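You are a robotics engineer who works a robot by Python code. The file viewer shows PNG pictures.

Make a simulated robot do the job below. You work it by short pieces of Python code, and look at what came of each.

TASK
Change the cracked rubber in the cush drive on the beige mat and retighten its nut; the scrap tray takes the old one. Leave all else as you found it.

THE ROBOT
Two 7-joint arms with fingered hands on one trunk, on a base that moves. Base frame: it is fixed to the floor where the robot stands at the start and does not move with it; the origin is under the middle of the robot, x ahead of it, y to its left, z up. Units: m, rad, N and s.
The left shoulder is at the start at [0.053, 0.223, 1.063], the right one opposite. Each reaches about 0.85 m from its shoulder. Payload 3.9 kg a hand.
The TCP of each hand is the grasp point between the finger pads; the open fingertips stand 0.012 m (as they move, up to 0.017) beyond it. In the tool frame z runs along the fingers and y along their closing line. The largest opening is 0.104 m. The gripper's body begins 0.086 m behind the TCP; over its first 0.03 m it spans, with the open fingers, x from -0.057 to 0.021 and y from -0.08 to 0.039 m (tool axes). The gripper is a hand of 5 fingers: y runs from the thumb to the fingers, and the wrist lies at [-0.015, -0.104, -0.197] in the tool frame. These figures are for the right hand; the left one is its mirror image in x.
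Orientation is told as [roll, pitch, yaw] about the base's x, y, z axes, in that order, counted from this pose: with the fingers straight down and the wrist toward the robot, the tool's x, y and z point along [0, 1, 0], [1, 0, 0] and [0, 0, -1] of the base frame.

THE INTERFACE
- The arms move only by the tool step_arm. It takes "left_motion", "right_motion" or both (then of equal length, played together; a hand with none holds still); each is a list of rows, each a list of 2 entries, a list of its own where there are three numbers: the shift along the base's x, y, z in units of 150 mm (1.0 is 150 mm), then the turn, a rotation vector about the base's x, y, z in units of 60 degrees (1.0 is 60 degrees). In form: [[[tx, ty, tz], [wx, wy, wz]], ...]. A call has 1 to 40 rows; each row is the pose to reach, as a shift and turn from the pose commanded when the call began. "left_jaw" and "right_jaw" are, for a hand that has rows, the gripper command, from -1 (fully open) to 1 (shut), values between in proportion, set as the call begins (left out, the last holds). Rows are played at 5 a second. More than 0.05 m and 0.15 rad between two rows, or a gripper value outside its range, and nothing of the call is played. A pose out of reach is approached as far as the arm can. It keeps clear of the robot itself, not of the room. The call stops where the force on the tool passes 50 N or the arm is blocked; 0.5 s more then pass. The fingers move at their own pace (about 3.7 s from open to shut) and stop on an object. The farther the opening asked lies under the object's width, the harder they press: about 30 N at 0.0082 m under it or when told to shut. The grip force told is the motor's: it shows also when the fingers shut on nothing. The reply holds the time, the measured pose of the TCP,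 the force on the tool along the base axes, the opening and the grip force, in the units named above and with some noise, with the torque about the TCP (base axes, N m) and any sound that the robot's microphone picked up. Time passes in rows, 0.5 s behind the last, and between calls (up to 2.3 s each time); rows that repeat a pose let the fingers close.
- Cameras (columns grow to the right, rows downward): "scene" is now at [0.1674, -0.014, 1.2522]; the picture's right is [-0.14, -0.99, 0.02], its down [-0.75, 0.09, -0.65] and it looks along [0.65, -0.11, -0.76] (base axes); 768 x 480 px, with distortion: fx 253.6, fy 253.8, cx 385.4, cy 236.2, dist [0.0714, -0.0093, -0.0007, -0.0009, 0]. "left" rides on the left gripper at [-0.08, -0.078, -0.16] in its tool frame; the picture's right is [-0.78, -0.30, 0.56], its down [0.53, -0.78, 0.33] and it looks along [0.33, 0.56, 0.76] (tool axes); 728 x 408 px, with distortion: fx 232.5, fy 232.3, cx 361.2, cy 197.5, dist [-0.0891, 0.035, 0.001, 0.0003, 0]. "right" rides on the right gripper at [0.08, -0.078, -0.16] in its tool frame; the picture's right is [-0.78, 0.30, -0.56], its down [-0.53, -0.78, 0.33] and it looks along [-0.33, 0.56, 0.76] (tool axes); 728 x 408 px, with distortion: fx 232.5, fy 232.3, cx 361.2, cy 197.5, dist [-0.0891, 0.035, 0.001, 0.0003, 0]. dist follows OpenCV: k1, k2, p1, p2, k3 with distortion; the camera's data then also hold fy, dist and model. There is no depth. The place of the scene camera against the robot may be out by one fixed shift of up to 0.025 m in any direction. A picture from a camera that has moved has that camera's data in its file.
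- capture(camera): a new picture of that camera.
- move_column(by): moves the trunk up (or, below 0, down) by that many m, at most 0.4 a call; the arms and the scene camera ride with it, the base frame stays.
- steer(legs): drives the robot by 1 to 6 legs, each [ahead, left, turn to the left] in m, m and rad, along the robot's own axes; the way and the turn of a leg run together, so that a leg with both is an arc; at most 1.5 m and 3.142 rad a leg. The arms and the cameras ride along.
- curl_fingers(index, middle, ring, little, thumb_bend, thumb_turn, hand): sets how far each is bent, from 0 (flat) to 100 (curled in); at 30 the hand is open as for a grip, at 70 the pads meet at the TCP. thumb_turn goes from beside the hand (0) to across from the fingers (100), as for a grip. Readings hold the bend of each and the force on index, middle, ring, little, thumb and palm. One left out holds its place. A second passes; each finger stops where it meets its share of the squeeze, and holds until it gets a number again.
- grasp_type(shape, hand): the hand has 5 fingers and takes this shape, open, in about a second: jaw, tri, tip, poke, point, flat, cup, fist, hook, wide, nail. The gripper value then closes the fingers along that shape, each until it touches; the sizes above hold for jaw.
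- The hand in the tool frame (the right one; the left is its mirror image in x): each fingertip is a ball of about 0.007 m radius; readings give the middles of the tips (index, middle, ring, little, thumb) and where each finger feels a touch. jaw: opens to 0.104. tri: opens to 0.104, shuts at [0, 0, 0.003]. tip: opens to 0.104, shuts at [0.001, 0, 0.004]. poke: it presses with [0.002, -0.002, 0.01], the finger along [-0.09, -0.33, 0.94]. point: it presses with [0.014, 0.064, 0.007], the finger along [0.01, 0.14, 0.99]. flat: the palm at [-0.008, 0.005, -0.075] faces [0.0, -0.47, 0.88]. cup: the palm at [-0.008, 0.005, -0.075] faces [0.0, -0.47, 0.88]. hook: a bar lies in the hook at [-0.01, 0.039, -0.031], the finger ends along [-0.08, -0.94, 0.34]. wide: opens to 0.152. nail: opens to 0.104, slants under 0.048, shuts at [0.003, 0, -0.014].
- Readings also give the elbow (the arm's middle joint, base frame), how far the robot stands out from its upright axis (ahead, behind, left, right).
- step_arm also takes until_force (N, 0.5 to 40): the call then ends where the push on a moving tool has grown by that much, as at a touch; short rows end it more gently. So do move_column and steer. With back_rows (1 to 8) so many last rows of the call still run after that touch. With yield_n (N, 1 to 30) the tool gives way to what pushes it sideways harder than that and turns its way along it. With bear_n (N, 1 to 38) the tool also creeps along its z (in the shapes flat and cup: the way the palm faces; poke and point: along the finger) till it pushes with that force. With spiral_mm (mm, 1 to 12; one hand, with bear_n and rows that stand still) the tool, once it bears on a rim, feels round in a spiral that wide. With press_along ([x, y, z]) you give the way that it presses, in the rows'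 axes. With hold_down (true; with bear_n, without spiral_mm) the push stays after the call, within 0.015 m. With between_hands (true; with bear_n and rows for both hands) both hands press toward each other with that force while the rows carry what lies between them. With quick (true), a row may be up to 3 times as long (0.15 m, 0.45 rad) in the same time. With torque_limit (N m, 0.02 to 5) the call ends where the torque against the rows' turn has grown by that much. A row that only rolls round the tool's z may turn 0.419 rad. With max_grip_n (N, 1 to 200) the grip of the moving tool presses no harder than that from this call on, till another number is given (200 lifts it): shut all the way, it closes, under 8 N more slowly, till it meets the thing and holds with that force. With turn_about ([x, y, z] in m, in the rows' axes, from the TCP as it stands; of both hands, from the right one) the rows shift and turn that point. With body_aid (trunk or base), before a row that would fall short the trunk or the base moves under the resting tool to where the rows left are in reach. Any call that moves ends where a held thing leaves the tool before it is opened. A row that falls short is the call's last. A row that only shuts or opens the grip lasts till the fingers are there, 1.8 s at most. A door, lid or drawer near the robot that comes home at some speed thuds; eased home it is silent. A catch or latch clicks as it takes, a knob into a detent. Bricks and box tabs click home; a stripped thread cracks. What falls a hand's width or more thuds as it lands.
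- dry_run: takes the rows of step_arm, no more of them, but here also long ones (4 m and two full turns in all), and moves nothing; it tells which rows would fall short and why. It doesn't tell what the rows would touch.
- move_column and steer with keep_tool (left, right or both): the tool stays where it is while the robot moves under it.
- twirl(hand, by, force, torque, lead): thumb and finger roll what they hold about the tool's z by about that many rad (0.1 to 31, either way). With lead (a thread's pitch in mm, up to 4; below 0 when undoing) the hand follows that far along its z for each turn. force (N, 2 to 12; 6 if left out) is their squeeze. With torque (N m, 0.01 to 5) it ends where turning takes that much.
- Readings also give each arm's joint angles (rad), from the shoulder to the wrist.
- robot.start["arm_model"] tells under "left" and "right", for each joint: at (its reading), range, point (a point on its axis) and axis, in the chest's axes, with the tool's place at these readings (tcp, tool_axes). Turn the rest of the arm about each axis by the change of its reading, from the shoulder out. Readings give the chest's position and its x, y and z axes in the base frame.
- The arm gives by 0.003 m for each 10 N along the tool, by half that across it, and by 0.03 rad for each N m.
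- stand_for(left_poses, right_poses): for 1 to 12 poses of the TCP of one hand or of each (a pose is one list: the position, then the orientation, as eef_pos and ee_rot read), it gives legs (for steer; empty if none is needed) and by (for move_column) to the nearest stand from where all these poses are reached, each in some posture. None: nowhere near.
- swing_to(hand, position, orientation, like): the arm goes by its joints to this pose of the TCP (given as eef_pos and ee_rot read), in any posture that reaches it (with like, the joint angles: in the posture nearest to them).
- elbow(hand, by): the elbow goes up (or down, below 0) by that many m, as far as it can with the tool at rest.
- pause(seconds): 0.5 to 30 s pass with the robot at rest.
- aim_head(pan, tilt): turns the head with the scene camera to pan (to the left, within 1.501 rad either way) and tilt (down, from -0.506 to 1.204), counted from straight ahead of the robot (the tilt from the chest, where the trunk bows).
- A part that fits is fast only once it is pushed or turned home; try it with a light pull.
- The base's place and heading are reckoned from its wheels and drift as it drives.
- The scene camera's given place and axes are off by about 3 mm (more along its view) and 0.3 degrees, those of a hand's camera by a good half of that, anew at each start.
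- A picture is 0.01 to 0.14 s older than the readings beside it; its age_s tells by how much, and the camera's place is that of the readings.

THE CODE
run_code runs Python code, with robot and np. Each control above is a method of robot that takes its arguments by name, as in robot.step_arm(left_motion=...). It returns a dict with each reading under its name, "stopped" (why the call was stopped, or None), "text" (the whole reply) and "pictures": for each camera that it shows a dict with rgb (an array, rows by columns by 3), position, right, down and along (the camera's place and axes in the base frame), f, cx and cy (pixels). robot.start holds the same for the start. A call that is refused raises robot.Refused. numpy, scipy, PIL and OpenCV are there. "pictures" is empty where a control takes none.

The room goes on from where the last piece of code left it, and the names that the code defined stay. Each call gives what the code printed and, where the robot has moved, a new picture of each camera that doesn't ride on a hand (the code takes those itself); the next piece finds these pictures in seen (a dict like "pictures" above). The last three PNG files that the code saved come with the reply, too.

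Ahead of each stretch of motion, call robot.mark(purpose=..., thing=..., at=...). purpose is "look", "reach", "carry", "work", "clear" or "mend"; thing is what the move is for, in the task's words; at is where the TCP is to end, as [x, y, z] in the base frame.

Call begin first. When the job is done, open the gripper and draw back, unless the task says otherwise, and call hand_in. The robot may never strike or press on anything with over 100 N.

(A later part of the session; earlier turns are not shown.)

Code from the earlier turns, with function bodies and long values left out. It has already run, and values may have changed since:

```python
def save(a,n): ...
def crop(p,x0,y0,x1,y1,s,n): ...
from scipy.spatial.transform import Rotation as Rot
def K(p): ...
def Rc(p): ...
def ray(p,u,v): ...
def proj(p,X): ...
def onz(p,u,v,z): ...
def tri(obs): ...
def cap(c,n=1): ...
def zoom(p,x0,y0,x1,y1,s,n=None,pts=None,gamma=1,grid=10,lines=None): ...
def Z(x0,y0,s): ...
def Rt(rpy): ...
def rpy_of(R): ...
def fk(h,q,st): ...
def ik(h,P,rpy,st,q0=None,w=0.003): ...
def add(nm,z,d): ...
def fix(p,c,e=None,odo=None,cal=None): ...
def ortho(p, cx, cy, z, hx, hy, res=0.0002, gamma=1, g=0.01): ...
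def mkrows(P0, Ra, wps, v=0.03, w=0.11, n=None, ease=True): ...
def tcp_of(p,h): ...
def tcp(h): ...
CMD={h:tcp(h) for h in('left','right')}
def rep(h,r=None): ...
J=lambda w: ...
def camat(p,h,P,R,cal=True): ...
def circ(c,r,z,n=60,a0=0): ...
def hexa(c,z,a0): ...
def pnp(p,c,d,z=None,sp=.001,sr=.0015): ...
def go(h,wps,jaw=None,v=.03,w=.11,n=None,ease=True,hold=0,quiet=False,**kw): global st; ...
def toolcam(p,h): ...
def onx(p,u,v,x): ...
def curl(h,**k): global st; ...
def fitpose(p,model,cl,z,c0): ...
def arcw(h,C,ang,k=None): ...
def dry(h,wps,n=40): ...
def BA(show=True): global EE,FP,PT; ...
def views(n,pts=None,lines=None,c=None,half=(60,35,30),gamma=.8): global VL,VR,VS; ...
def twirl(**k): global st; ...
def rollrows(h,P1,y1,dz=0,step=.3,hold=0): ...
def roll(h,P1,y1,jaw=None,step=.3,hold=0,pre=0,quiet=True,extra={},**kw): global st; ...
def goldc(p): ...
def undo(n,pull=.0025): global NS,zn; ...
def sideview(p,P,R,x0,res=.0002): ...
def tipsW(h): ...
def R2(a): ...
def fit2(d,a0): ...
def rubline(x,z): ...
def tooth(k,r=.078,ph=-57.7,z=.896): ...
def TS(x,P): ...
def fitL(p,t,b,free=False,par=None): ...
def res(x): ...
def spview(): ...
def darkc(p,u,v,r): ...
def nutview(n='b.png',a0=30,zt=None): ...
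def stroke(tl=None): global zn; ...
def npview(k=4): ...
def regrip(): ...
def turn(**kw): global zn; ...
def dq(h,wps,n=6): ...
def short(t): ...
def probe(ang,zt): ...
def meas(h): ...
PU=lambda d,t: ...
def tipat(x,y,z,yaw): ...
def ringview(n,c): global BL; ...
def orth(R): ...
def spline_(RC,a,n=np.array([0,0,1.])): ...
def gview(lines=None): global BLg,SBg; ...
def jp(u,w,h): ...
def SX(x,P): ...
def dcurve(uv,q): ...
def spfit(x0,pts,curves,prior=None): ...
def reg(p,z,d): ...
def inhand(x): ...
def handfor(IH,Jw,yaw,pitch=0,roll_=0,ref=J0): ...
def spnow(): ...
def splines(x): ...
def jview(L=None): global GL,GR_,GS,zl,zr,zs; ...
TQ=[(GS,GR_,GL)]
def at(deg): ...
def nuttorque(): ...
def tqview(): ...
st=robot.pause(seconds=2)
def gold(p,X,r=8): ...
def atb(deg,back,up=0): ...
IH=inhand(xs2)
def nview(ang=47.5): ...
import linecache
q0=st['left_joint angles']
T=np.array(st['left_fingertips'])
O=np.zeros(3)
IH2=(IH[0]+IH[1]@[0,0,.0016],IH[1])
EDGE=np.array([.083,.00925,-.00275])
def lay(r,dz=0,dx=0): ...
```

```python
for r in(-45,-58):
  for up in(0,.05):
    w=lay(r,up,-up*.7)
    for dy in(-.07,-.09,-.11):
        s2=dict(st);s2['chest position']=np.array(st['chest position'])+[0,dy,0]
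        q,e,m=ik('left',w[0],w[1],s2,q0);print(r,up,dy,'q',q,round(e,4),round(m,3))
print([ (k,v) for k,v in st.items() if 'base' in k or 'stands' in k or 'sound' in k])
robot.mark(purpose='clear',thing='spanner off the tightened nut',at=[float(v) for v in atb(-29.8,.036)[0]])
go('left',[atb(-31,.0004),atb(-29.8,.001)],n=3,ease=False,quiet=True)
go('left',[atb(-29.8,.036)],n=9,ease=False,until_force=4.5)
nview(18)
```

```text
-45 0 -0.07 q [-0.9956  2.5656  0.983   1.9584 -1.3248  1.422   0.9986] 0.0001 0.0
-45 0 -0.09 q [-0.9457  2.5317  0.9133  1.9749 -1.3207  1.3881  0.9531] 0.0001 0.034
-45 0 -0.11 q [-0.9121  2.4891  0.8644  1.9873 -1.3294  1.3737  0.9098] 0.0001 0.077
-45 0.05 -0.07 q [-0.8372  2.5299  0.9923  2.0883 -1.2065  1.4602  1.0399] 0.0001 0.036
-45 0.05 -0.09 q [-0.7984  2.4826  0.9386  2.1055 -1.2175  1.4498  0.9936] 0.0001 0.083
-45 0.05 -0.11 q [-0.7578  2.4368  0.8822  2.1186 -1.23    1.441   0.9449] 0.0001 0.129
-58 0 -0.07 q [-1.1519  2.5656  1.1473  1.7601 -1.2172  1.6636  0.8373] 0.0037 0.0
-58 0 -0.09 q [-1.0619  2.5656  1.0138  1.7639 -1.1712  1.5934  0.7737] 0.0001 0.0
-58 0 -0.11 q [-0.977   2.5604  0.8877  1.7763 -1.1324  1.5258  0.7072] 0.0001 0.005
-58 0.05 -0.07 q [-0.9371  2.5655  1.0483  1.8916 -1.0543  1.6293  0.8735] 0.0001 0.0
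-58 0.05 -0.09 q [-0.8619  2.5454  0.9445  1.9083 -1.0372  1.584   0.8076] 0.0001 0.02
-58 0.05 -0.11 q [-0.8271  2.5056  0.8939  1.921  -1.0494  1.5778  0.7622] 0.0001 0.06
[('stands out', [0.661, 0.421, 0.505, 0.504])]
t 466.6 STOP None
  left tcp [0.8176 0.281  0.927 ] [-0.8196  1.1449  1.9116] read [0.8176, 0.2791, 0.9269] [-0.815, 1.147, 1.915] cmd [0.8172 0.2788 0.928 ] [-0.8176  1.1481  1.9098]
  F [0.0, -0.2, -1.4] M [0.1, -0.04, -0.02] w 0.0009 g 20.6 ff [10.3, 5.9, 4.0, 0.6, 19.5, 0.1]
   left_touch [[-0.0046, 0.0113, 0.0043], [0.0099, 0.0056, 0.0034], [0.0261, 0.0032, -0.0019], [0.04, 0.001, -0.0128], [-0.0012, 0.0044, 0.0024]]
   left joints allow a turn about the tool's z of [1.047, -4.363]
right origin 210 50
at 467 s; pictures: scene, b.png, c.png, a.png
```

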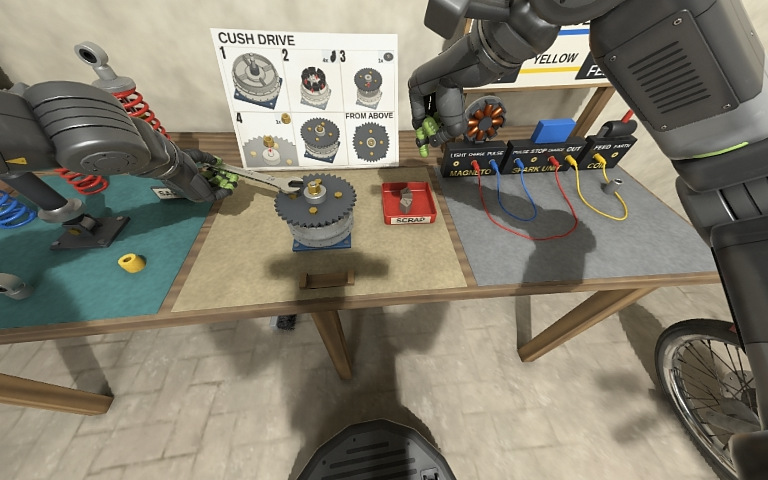

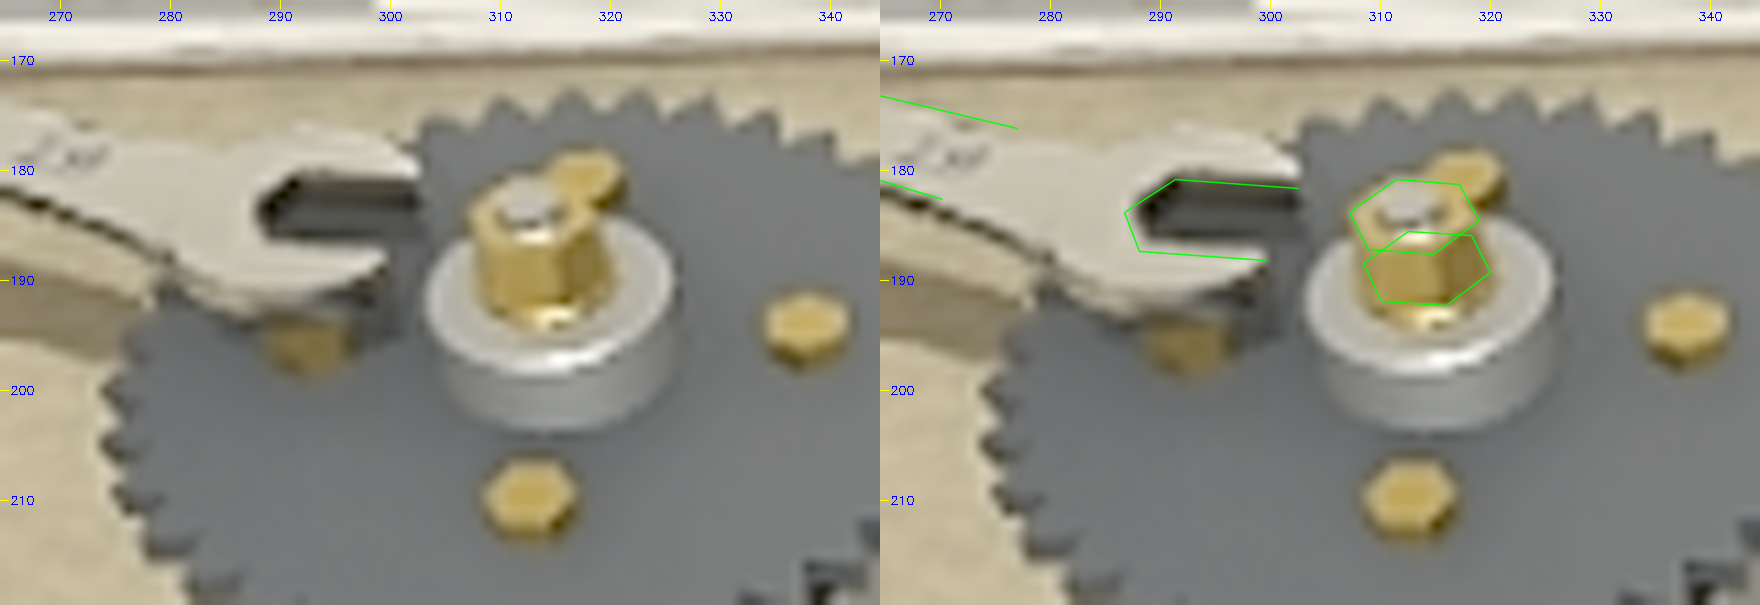

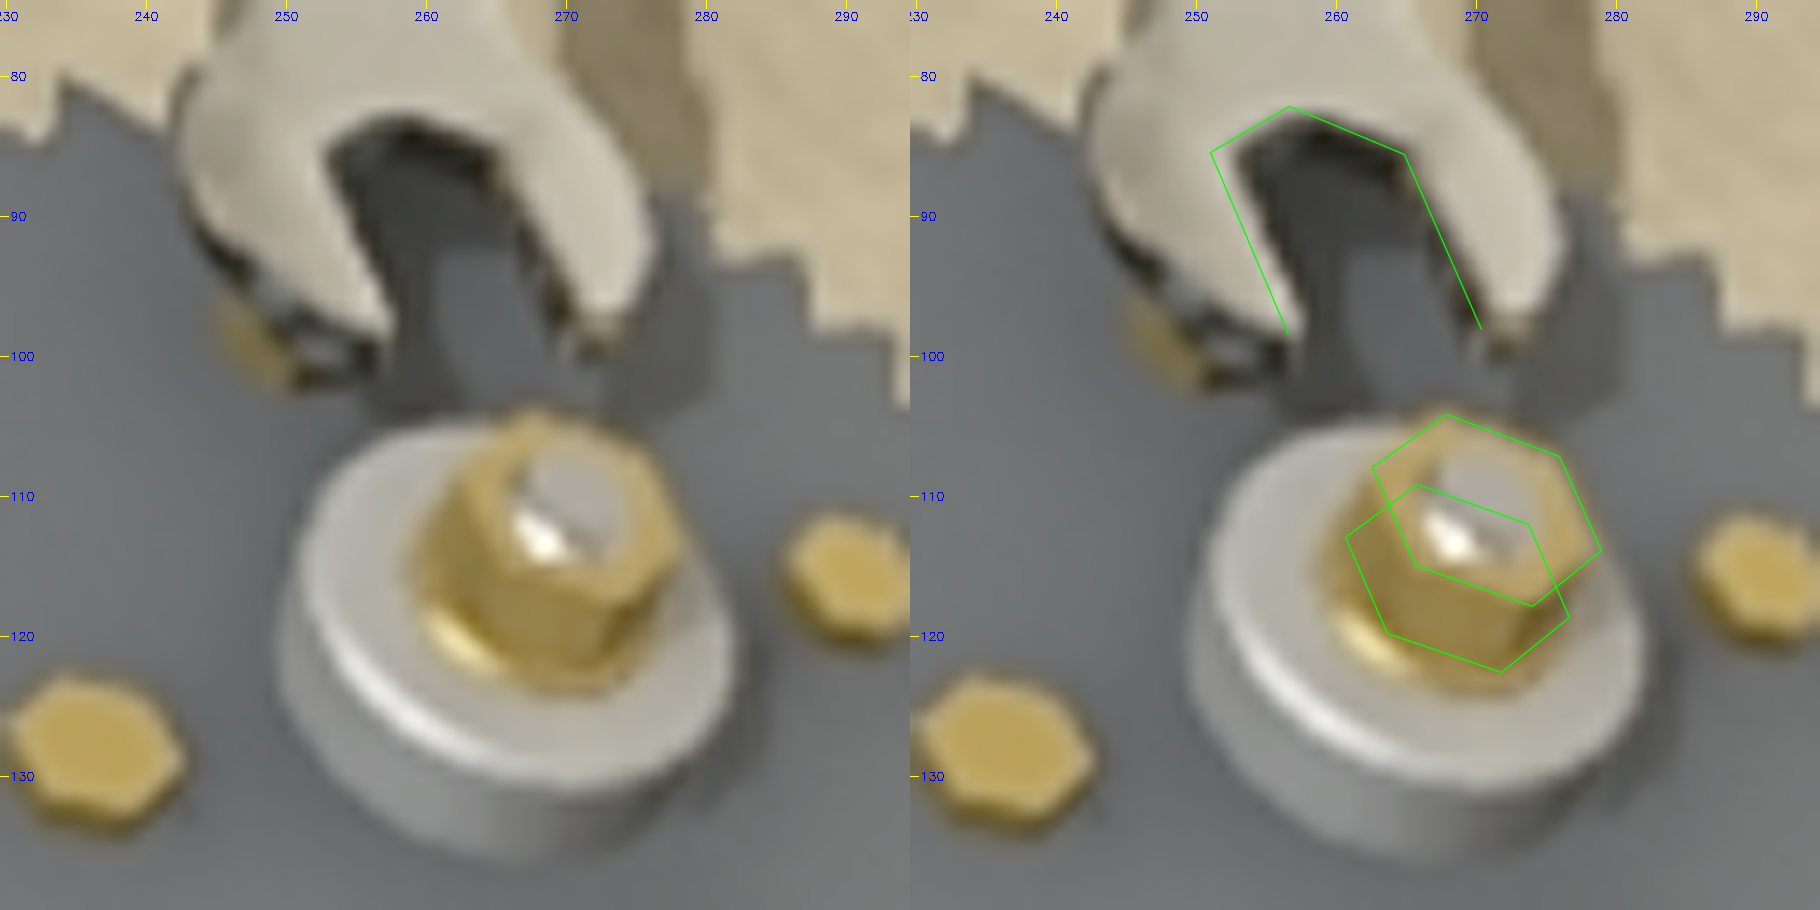

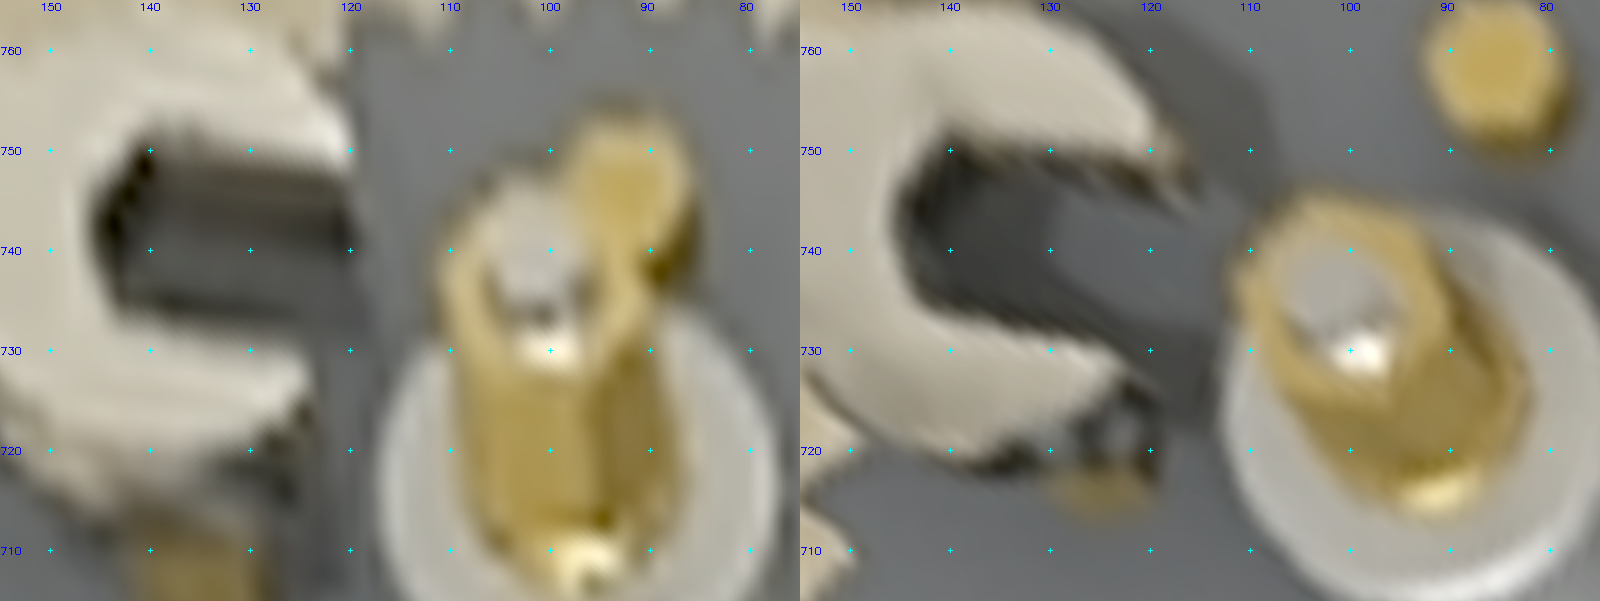

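```python
print(onz(GS,660,350,.0),onz(GS,660,350,.3))
wa=handfor(IH,[.715,.155,.94],-108,0,-3)
wb=lay(-25,.075);wb=(wb[0]+[-.004,.11,0],wb[1]);print(wa,wb)
t=dq('left',[wa,wb],n=14);print(t)
if t.startswith('every'):
    robot.mark(purpose='carry',thing='spanner back to its rest',at=[float(v) for v in lay(-56)[0]])
    go('left',[wa,wb],v=.022,w=.08)
    print(st['left_joint angles'])
    Sa,Ra_,La=fix(cap('scene',4),'S'),fix(cap('right',6),'R'),fix(cap('left',4),'L')
    save(zoom(Ra_,0,0,400,300,3,gamma=.7,lines=splines(spnow())),'a.png')
    save(zoom(La,280,170,440,310,6,gamma=.55,lines=splines(spnow())),'b.png')
```

```text
[ 0.5454 -1.2838  0.    ] [ 0.4939 -0.9632  0.3   ]
(array([0.7654, 0.3078, 0.9475]), array([-0.7354,  1.1111,  2.1581])) (array([0.6011, 0.288 , 0.9012]), array([-0.4036,  0.7762,  2.6967]))
every row is in reach
left fingertips at the last pose, as now bent (base frame): [[0.597, 0.296, 0.889], [0.598, 0.28, 0.887], [0.592, 0.264, 0.889], [0.581, 0.249, 0.895], [0.603, 0.29, 0.903]]
t 469.9 STOP None
  left tcp [0.6008 0.2893 0.9012] [-0.4036  0.7781  2.6949] read [0.6008, 0.2867, 0.9016] [-0.399, 0.781, 2.697] cmd [0.6011 0.288  0.9012] [-0.4036  0.7762  2.6967]
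  F [0.3, -0.4, -1.7] M [0.14, -0.01, -0.02] w 0.0008 g 19.7 ff [10.5, 6.1, 3.9, 0.3, 19.3, 0.0]
   left_touch [[-0.0048, 0.0114, 0.0038], [0.0097, 0.0066, 0.0041], [0.0265, 0.0034, -0.0019], [0.0401, 0.0009, -0.0127], [-0.0015, 0.0044, 0.0019]]
   left joints allow a turn about the tool's z of [1.047, -2.094]
[-0.665, 2.384, 0.869, 2.29, -1.529, 1.332, 1.189]
at 470 s; pictures: scene, a.png, b.png
```

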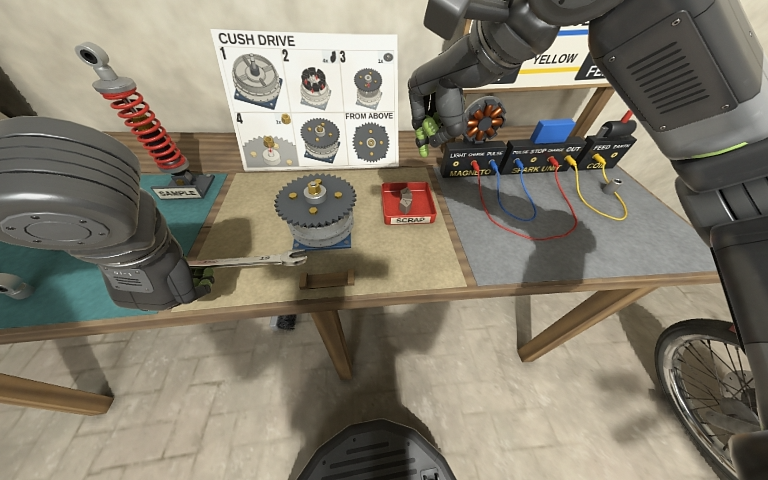

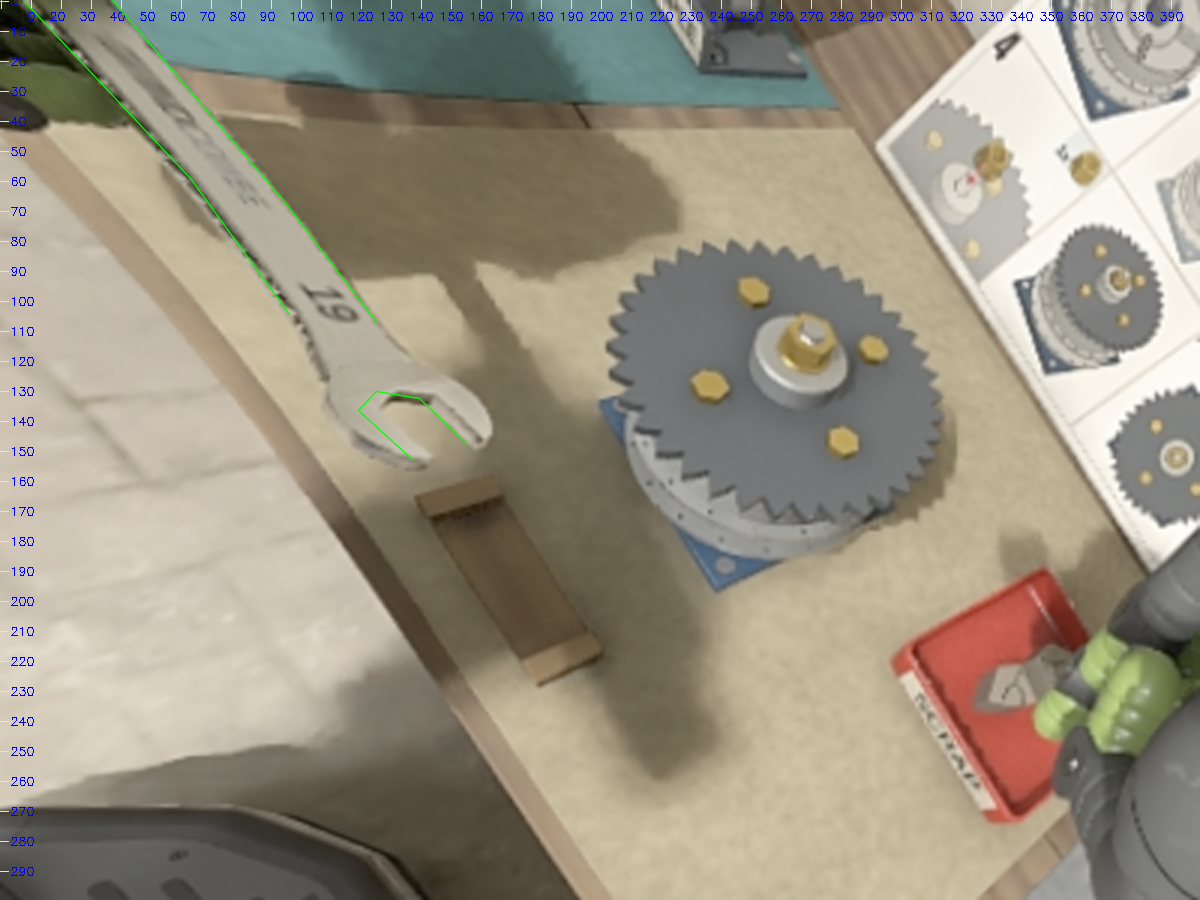

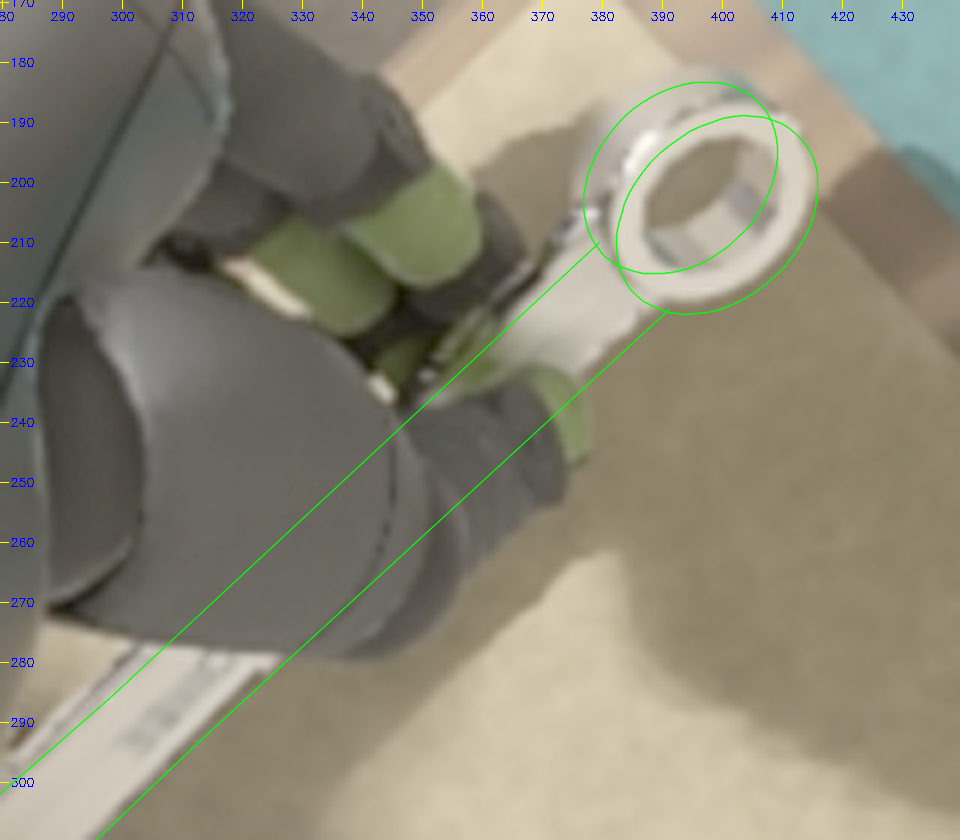

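```python
robot.mark(purpose='carry',thing='spanner back to its rest',at=[float(v) for v in lay(-56)[0]])
st=robot.steer(legs=[[0,-.11,0]]);CMD['left']=meas('left');CMD['right']=meas('right');rep('left');rep('right')
print([l for l in st['text'].split('\n') if 'base' in l][:4])
Sb,Rb_,Lb=fix(cap('scene',6),'S'),fix(cap('right',8),'R'),fix(cap('left',6),'L')
POST=[np.array([[.586,.1405,.8145],[.6152,.1392,.8145],[.6146,.128,.8145],[.5855,.1293,.8145],[.586,.1405,.8145]]),np.array([[.582,.0535,.8145],[.611,.0522,.8145],[.6104,.041,.8145],[.5814,.0423,.8145],[.582,.0535,.8145]])]
save(np.hstack([ortho(p,.61,.1,.8145,.06,.08,.0003,.7,.02) for p in (Sb,Rb_,Lb)]),'a.png')
save(zoom(Rb_,0,0,400,300,3,gamma=.7,lines=splines(spnow())+POST),'b.png')
save(zoom(Lb,130,130,480,408,4,gamma=.7,lines=splines(spnow())+POST),'c.png')
```

```text
t 471.8 STOP None
  left tcp [0.6003 0.1779 0.9015] [-0.403   0.776   2.6972] read [0.6014, 0.1763, 0.9013] [-0.402, 0.778, 2.697] cmd [0.6008 0.1771 0.9014] [-0.4025  0.777   2.6971]
  F [0.7, -0.2, -1.5] M [0.12, -0.03, -0.02] w 0.0008 g 20.4 ff [10.3, 6.1, 3.8, 0.4, 19.4, 0.1]
   left_touch [[-0.005, 0.0113, 0.0047], [0.0098, 0.0063, 0.0048], [0.026, 0.0032, -0.0015], [0.0404, 0.0009, -0.0128], [-0.0008, 0.0036, 0.0009]]
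t 471.8 STOP None
  right tcp [ 0.6584 -0.1956  1.0314] [-0.0025 -0.0014  0.4457] read [0.6559, -0.1947, 1.0317] [-0.003, -0.001, 0.444] cmd [ 0.6572 -0.1952  1.0316] [-0.0027 -0.0012  0.4449]
  F [0.3, -0.5, -1.2] M [-0.04, -0.03, 0.0] w 0.0002 g 0.0 ff [0.0, 0.1, 0.1, 0.0, 0.1, 0.1]
   left_touch [[-0.005, 0.0113, 0.0047], [0.0098, 0.0063, 0.0048], [0.026, 0.0032, -0.0015], [0.0404, 0.0009, -0.0128], [-0.0008, 0.0036, 0.0009]]
[]
at 472 s; pictures: scene, a.png, b.png, c.png
```

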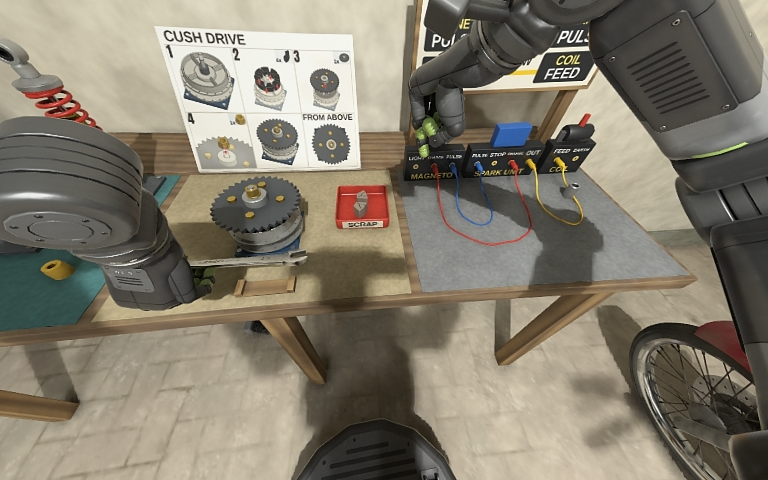

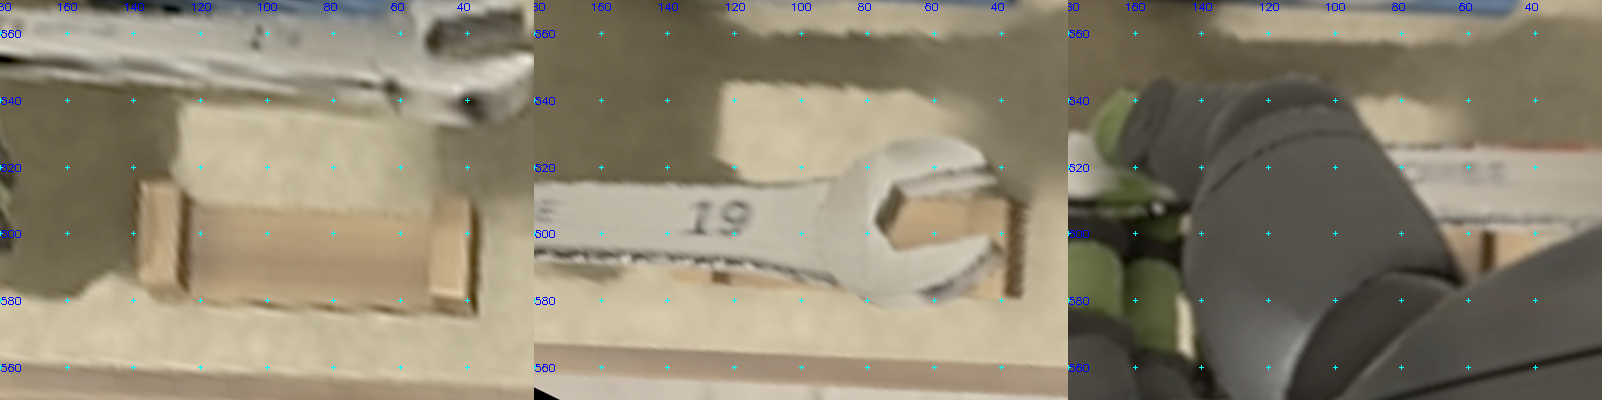

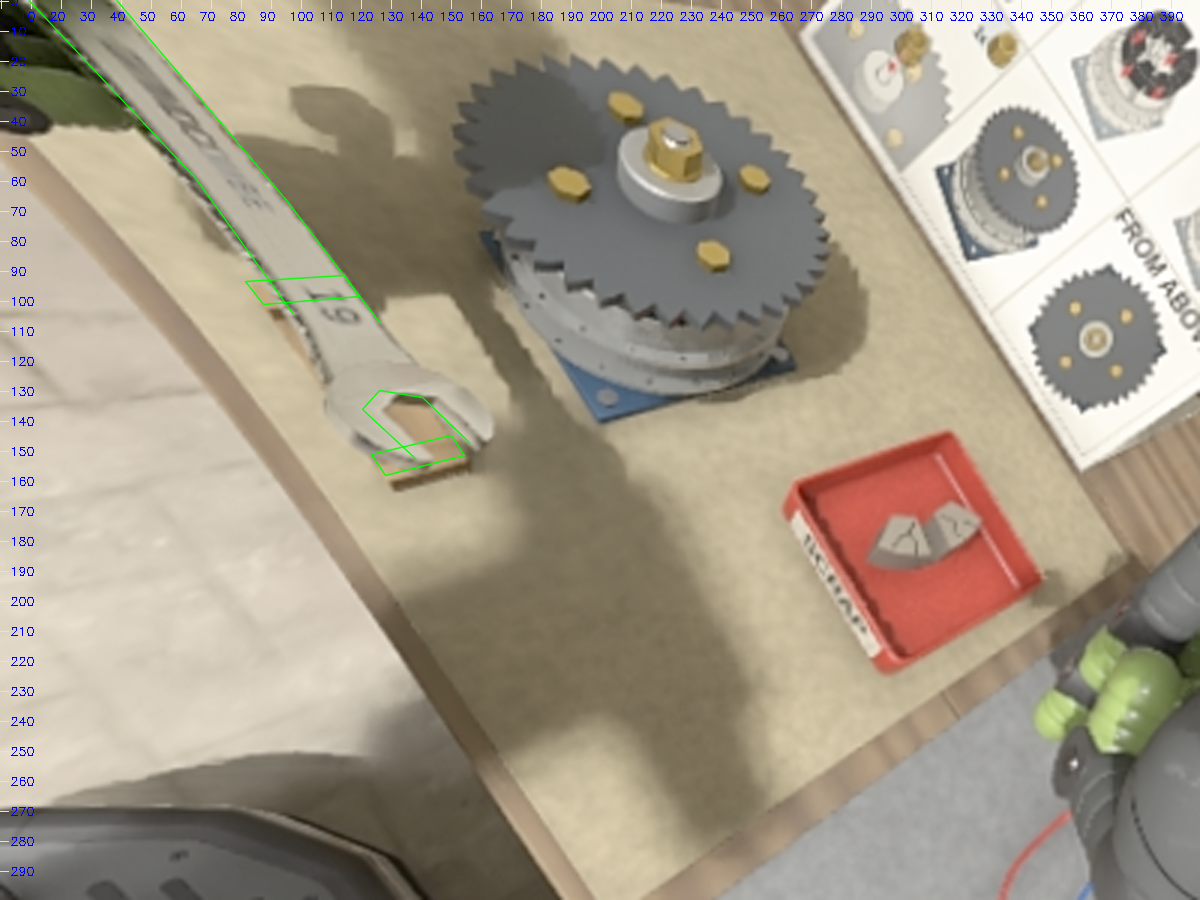

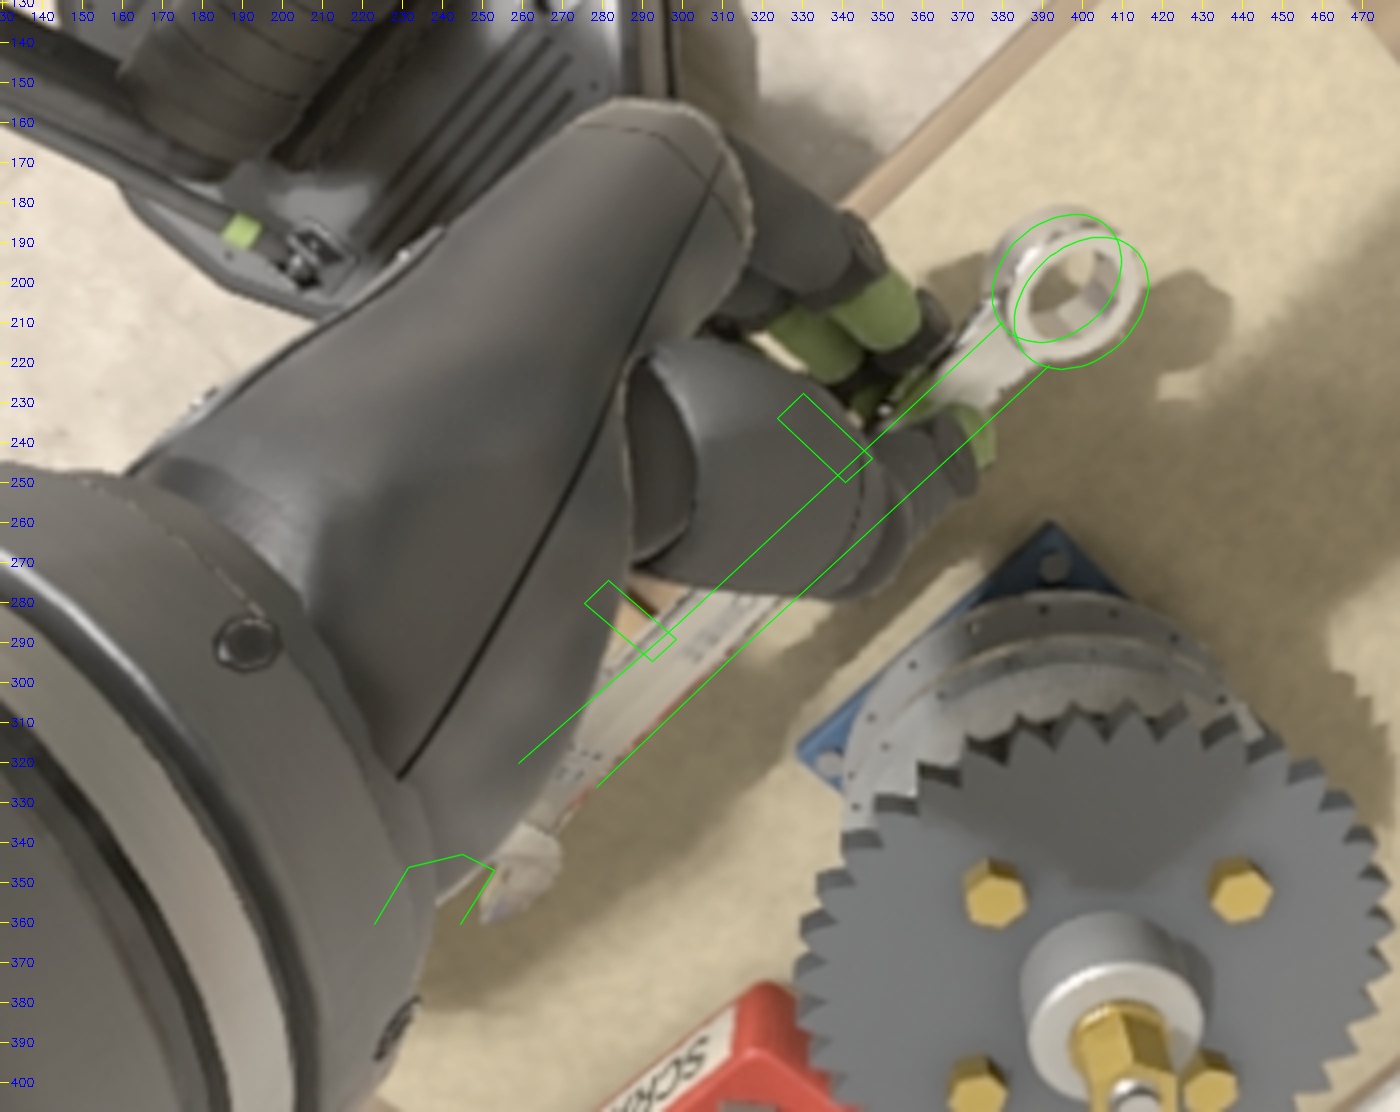

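```python
def lay(r,dz=0,dx=0,yaw=-93.3,pitch=0): return handfor(IH2,[.6065+dx,.134,.8145+dz],yaw,pitch,r,ref=EDGE)
POST=[p+[0,-.002,0] for p in POST]
W_=[lay(-35,.028),lay(-55,.009)]
t=dq('left',W_+[lay(-57,-.002)],n=14);print(t)
if t.startswith('every'):
    go('left',W_,v=.014,w=.07,hold=2,until_force=5)
    def rview():
        global Sb,Rb_,Lb
        Sb,Rb_,Lb=fix(cap('scene',8),'S'),fix(cap('right',8),'R'),fix(cap('left',8),'L')
        P,R=meas('left');x=np.r_[P+R@IH2[0],Rot.from_matrix(R@IH2[1]).as_rotvec()];L=splines(x)+POST
        save(np.vstack([zoom(Sb,180,255,330,310,9,gamma=.7,lines=l) for l in(None,L)]),'a.png')
        save(np.hstack([zoom(Rb_,20,10,200,210,5,gamma=.7,lines=l) for l in(None,L)]),'b.png')
        save(np.hstack([zoom(Lb,220,160,440,380,4,gamma=.7,lines=l) for l in(None,L)]),'c.png')
    rview();print(st['left_joint angles'])
```

```text
every row is in reach
left fingertips at the last pose, as now bent (base frame): [[0.601, 0.184, 0.817], [0.601, 0.169, 0.814], [0.597, 0.152, 0.819], [0.59, 0.138, 0.829], [0.613, 0.178, 0.825]]
t 475.5 STOP None
  left tcp [0.6094 0.1773 0.8352] [-0.2006  0.2759  2.7916] read [0.6103, 0.1754, 0.8364] [-0.202, 0.279, 2.791] cmd [0.6109 0.1767 0.8358] [-0.2015  0.2813  2.7934]
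  F [-0.9, 0.3, -2.0] M [0.08, -0.02, -0.01] w 0.0009 g 19.8 ff [11.4, 5.5, 3.1, 0.0, 19.2, 0.0]
   left_mean force [0.09, -0.21, -1.02]
   left_touch [[-0.0055, 0.0114, 0.0028], [0.01, 0.0059, 0.0042], [0.0248, 0.002, -0.0024], None, [-0.0011, 0.0035, 0.001]]
   right_mean force [-0.26, -0.41, -0.59]
   left joints allow a turn about the tool's z of [2.793, -2.269]
[-0.929, 2.55, 0.88, 1.836, -1.148, 1.497, 0.744]
at 476 s; pictures: scene, a.png, b.png, c.png
```

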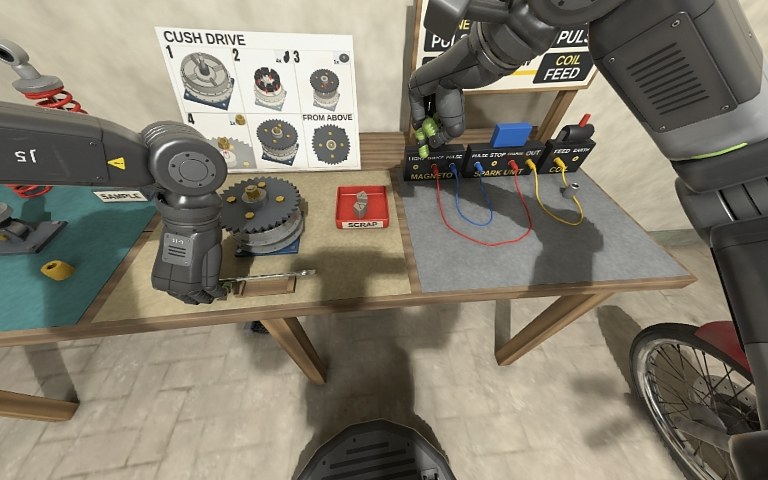

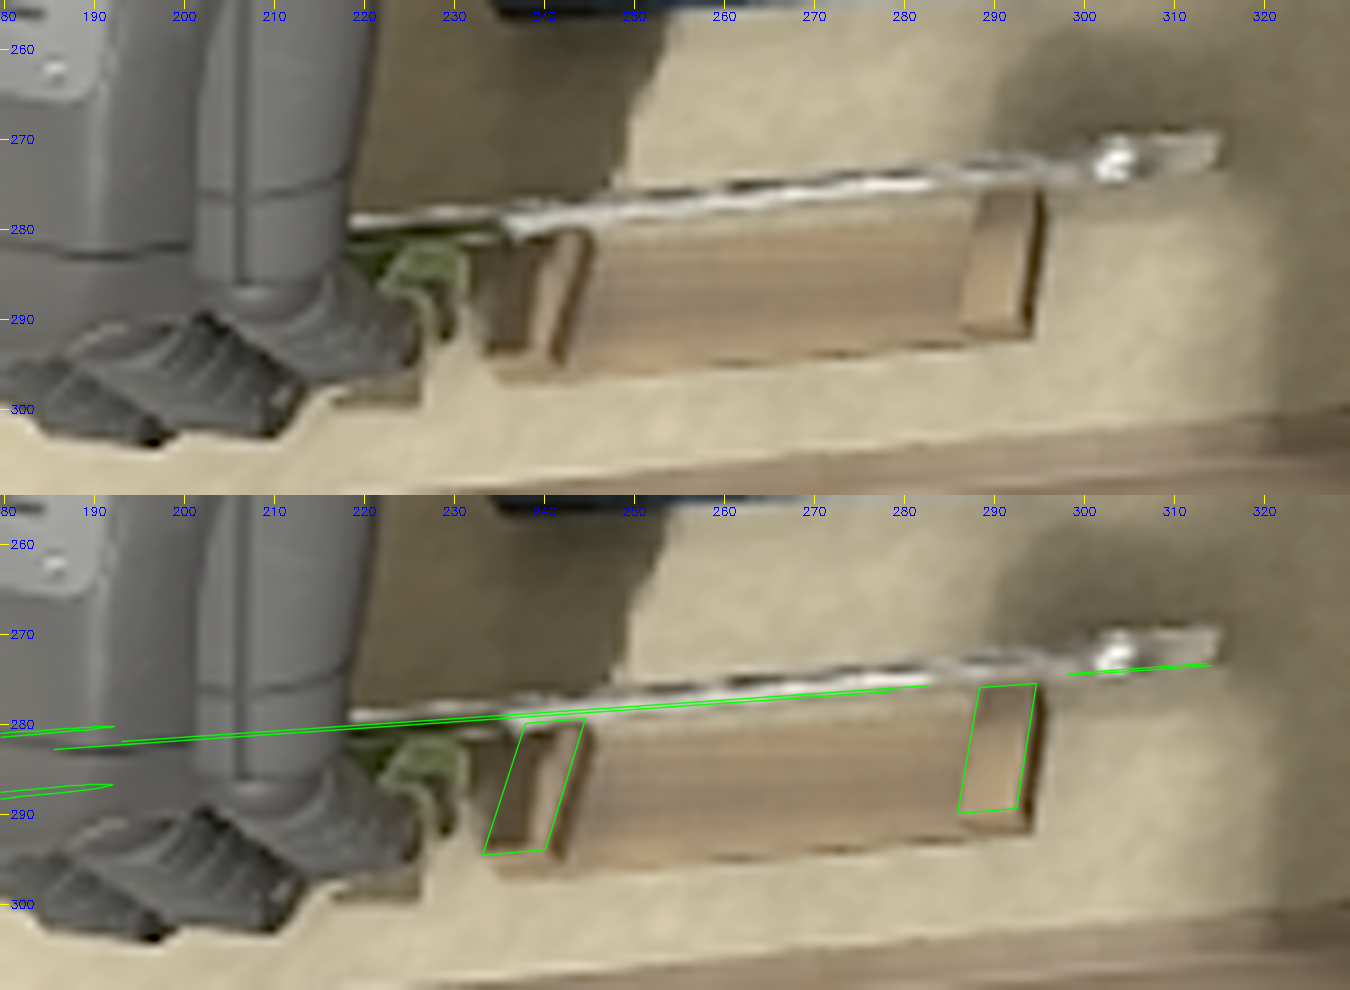

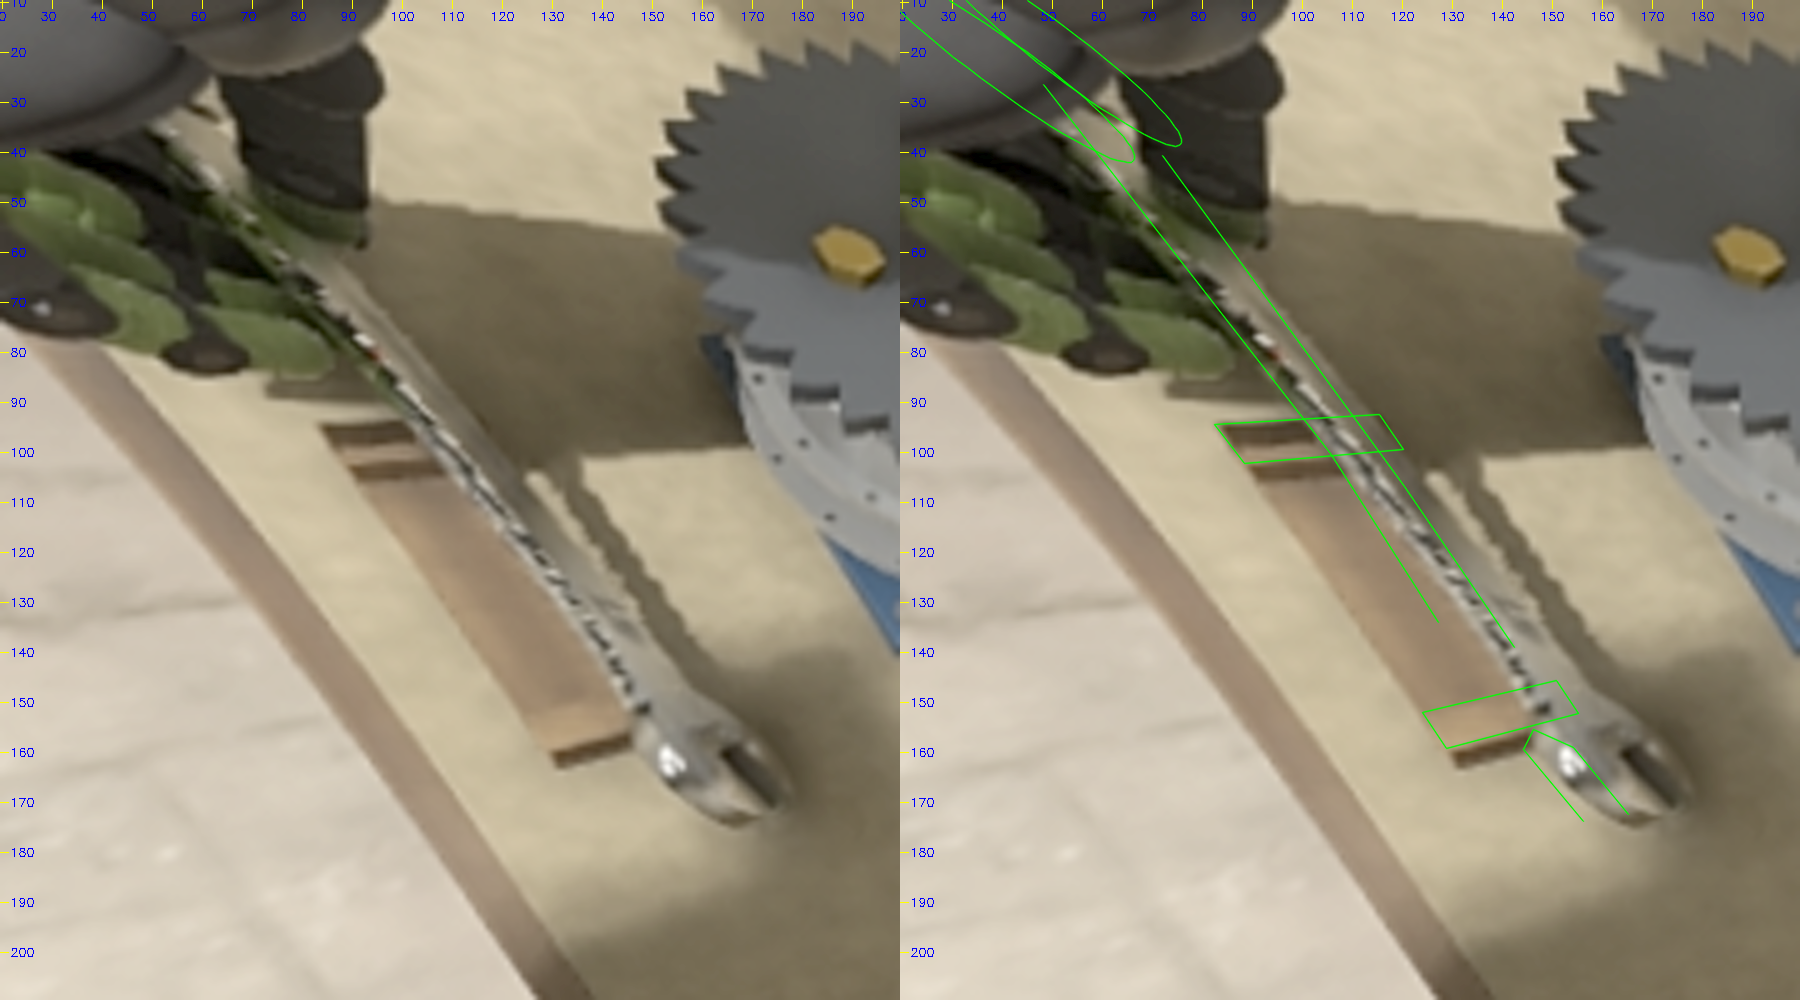

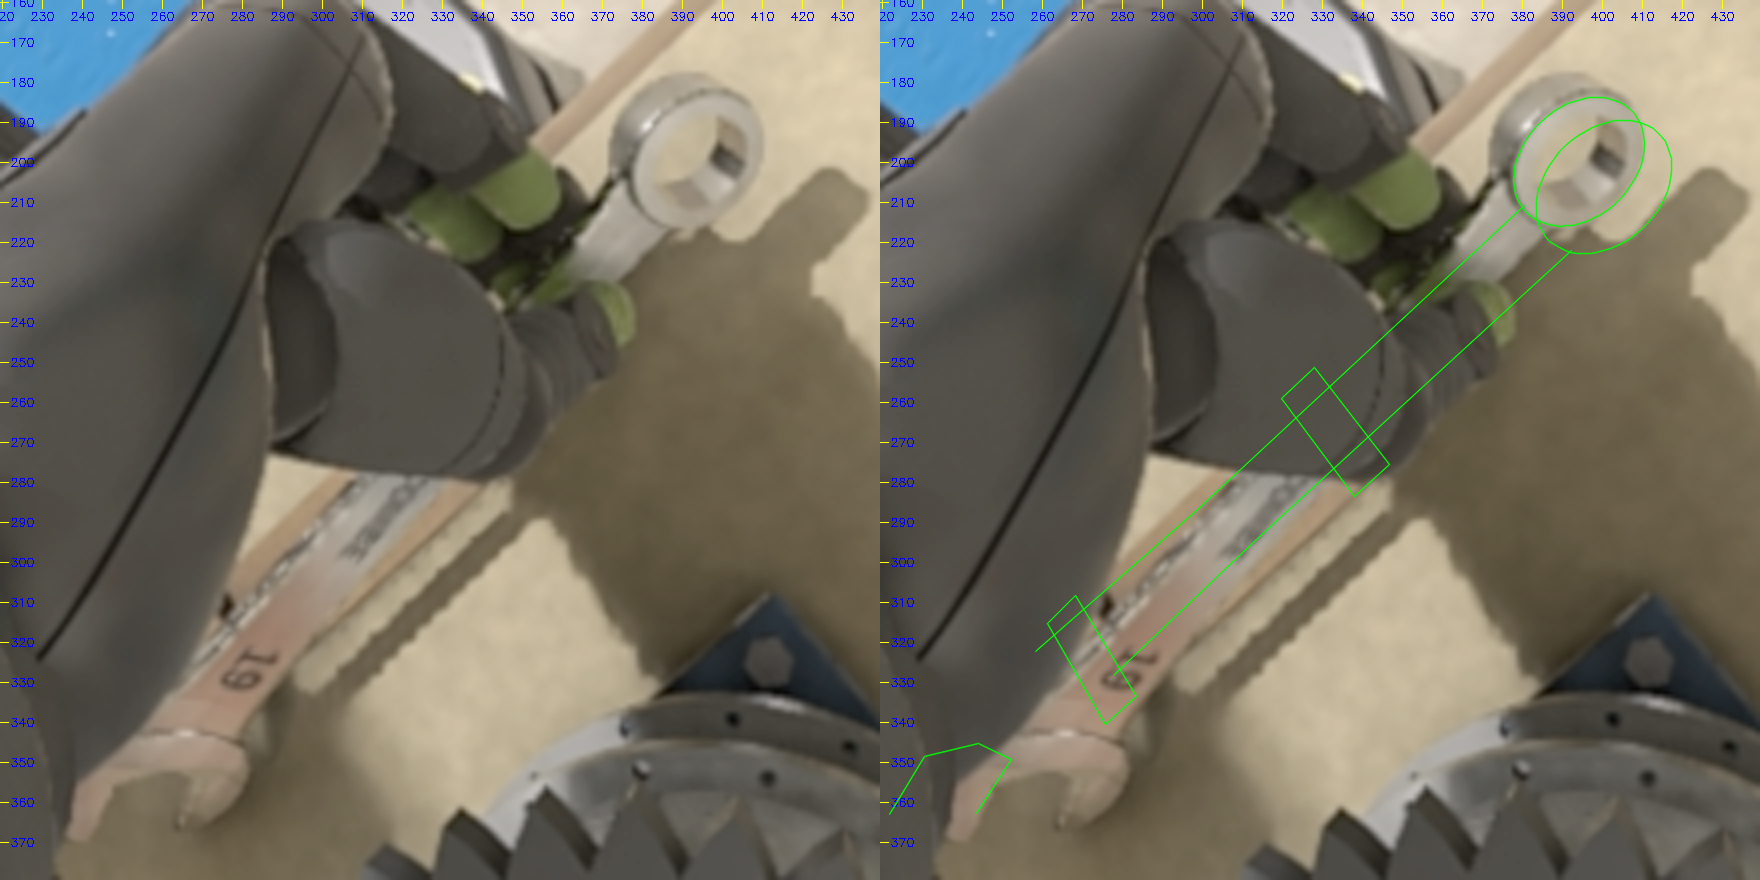

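```python
zl3,zr3,zs3=Z(220,160,4),Z(20,10,5),Z(180,255,9)
pts=[(Lb,zl3,dict(ft=(183,822),nt=(76,838),V=(135,770),fs=(183,775),**{'19':(248,670)}),1.),
     (Rb_,zr3,dict(ft=(787,800),fs=(735,742),**{'19':(620,617)}),.7),
     (Sb,zs3,dict(nt=(1220,133),nb=(1217,162)),1.5)]
curves=[(Lb,zl3,'rt',[(705,88),(745,100),(763,135),(755,180),(720,215),(680,227),(645,212),(631,175),(642,130),(672,98)],1.),
        (Lb,zl3,'rb',[(690,73),(650,85),(622,115),(610,150)],1.),(Sb,zs3,'ne',[(360,214),(650,195),(900,171)],1.),(Rb_,zr3,'fe',[(200,118),(360,280),(515,470)],1.)]
x3=spfit(spnow(),pts,curves)
print('edge at posts',SX(x3,[[.083,.00925,-.00275],[.17,.0095,-.00275],[.2,.0205,-.0033]]))
L=splines(x3)+POST
save(zoom(Rb_,70,70,190,190,9,gamma=.7,lines=L),'b.png')
save(zoom(Lb,220,160,440,380,5,gamma=.7,lines=L),'c.png')
I3=inhand(x3);print((np.array(st['left_fingertips'])-I3[0])@I3[1])
```

```text
ring [0.6017 0.2171 0.842 ] jaw [0.6076 0.0171 0.8228] ypr [-88.3276   5.4851 -57.6272] off [ 0.151  -0.0377] res [-4.   2.4 -0.1  1.7  4.4 -0.1  1.4  1.2  0.5 -0.1 -1.3  0.4 -2.1 -0.2 -1.8 -0.4  0.6  1.4  1.3  1.9  0.6 -1.2 -1.4 -0.2 -0.1 -0.3 -0.8 -0.2  1.2  1.6 -1.8
 -1.4 -1.4 -1.  -0.6  0.1 -0.1  1.2 -1.7 -0.3  0.1 -0. ]
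edge at posts [[0.6067 0.1354 0.8248]
 [0.6094 0.0489 0.8163]
 [0.6157 0.0201 0.8039]]
[[ 0.0328  0.0078 -0.009 ]
 [ 0.0485  0.0087 -0.0091]
 [ 0.0643  0.0006 -0.01  ]
 [ 0.0783 -0.0126 -0.0112]
 [ 0.0386  0.0061  0.0059]]
at 476 s; pictures: b.png, c.png
```

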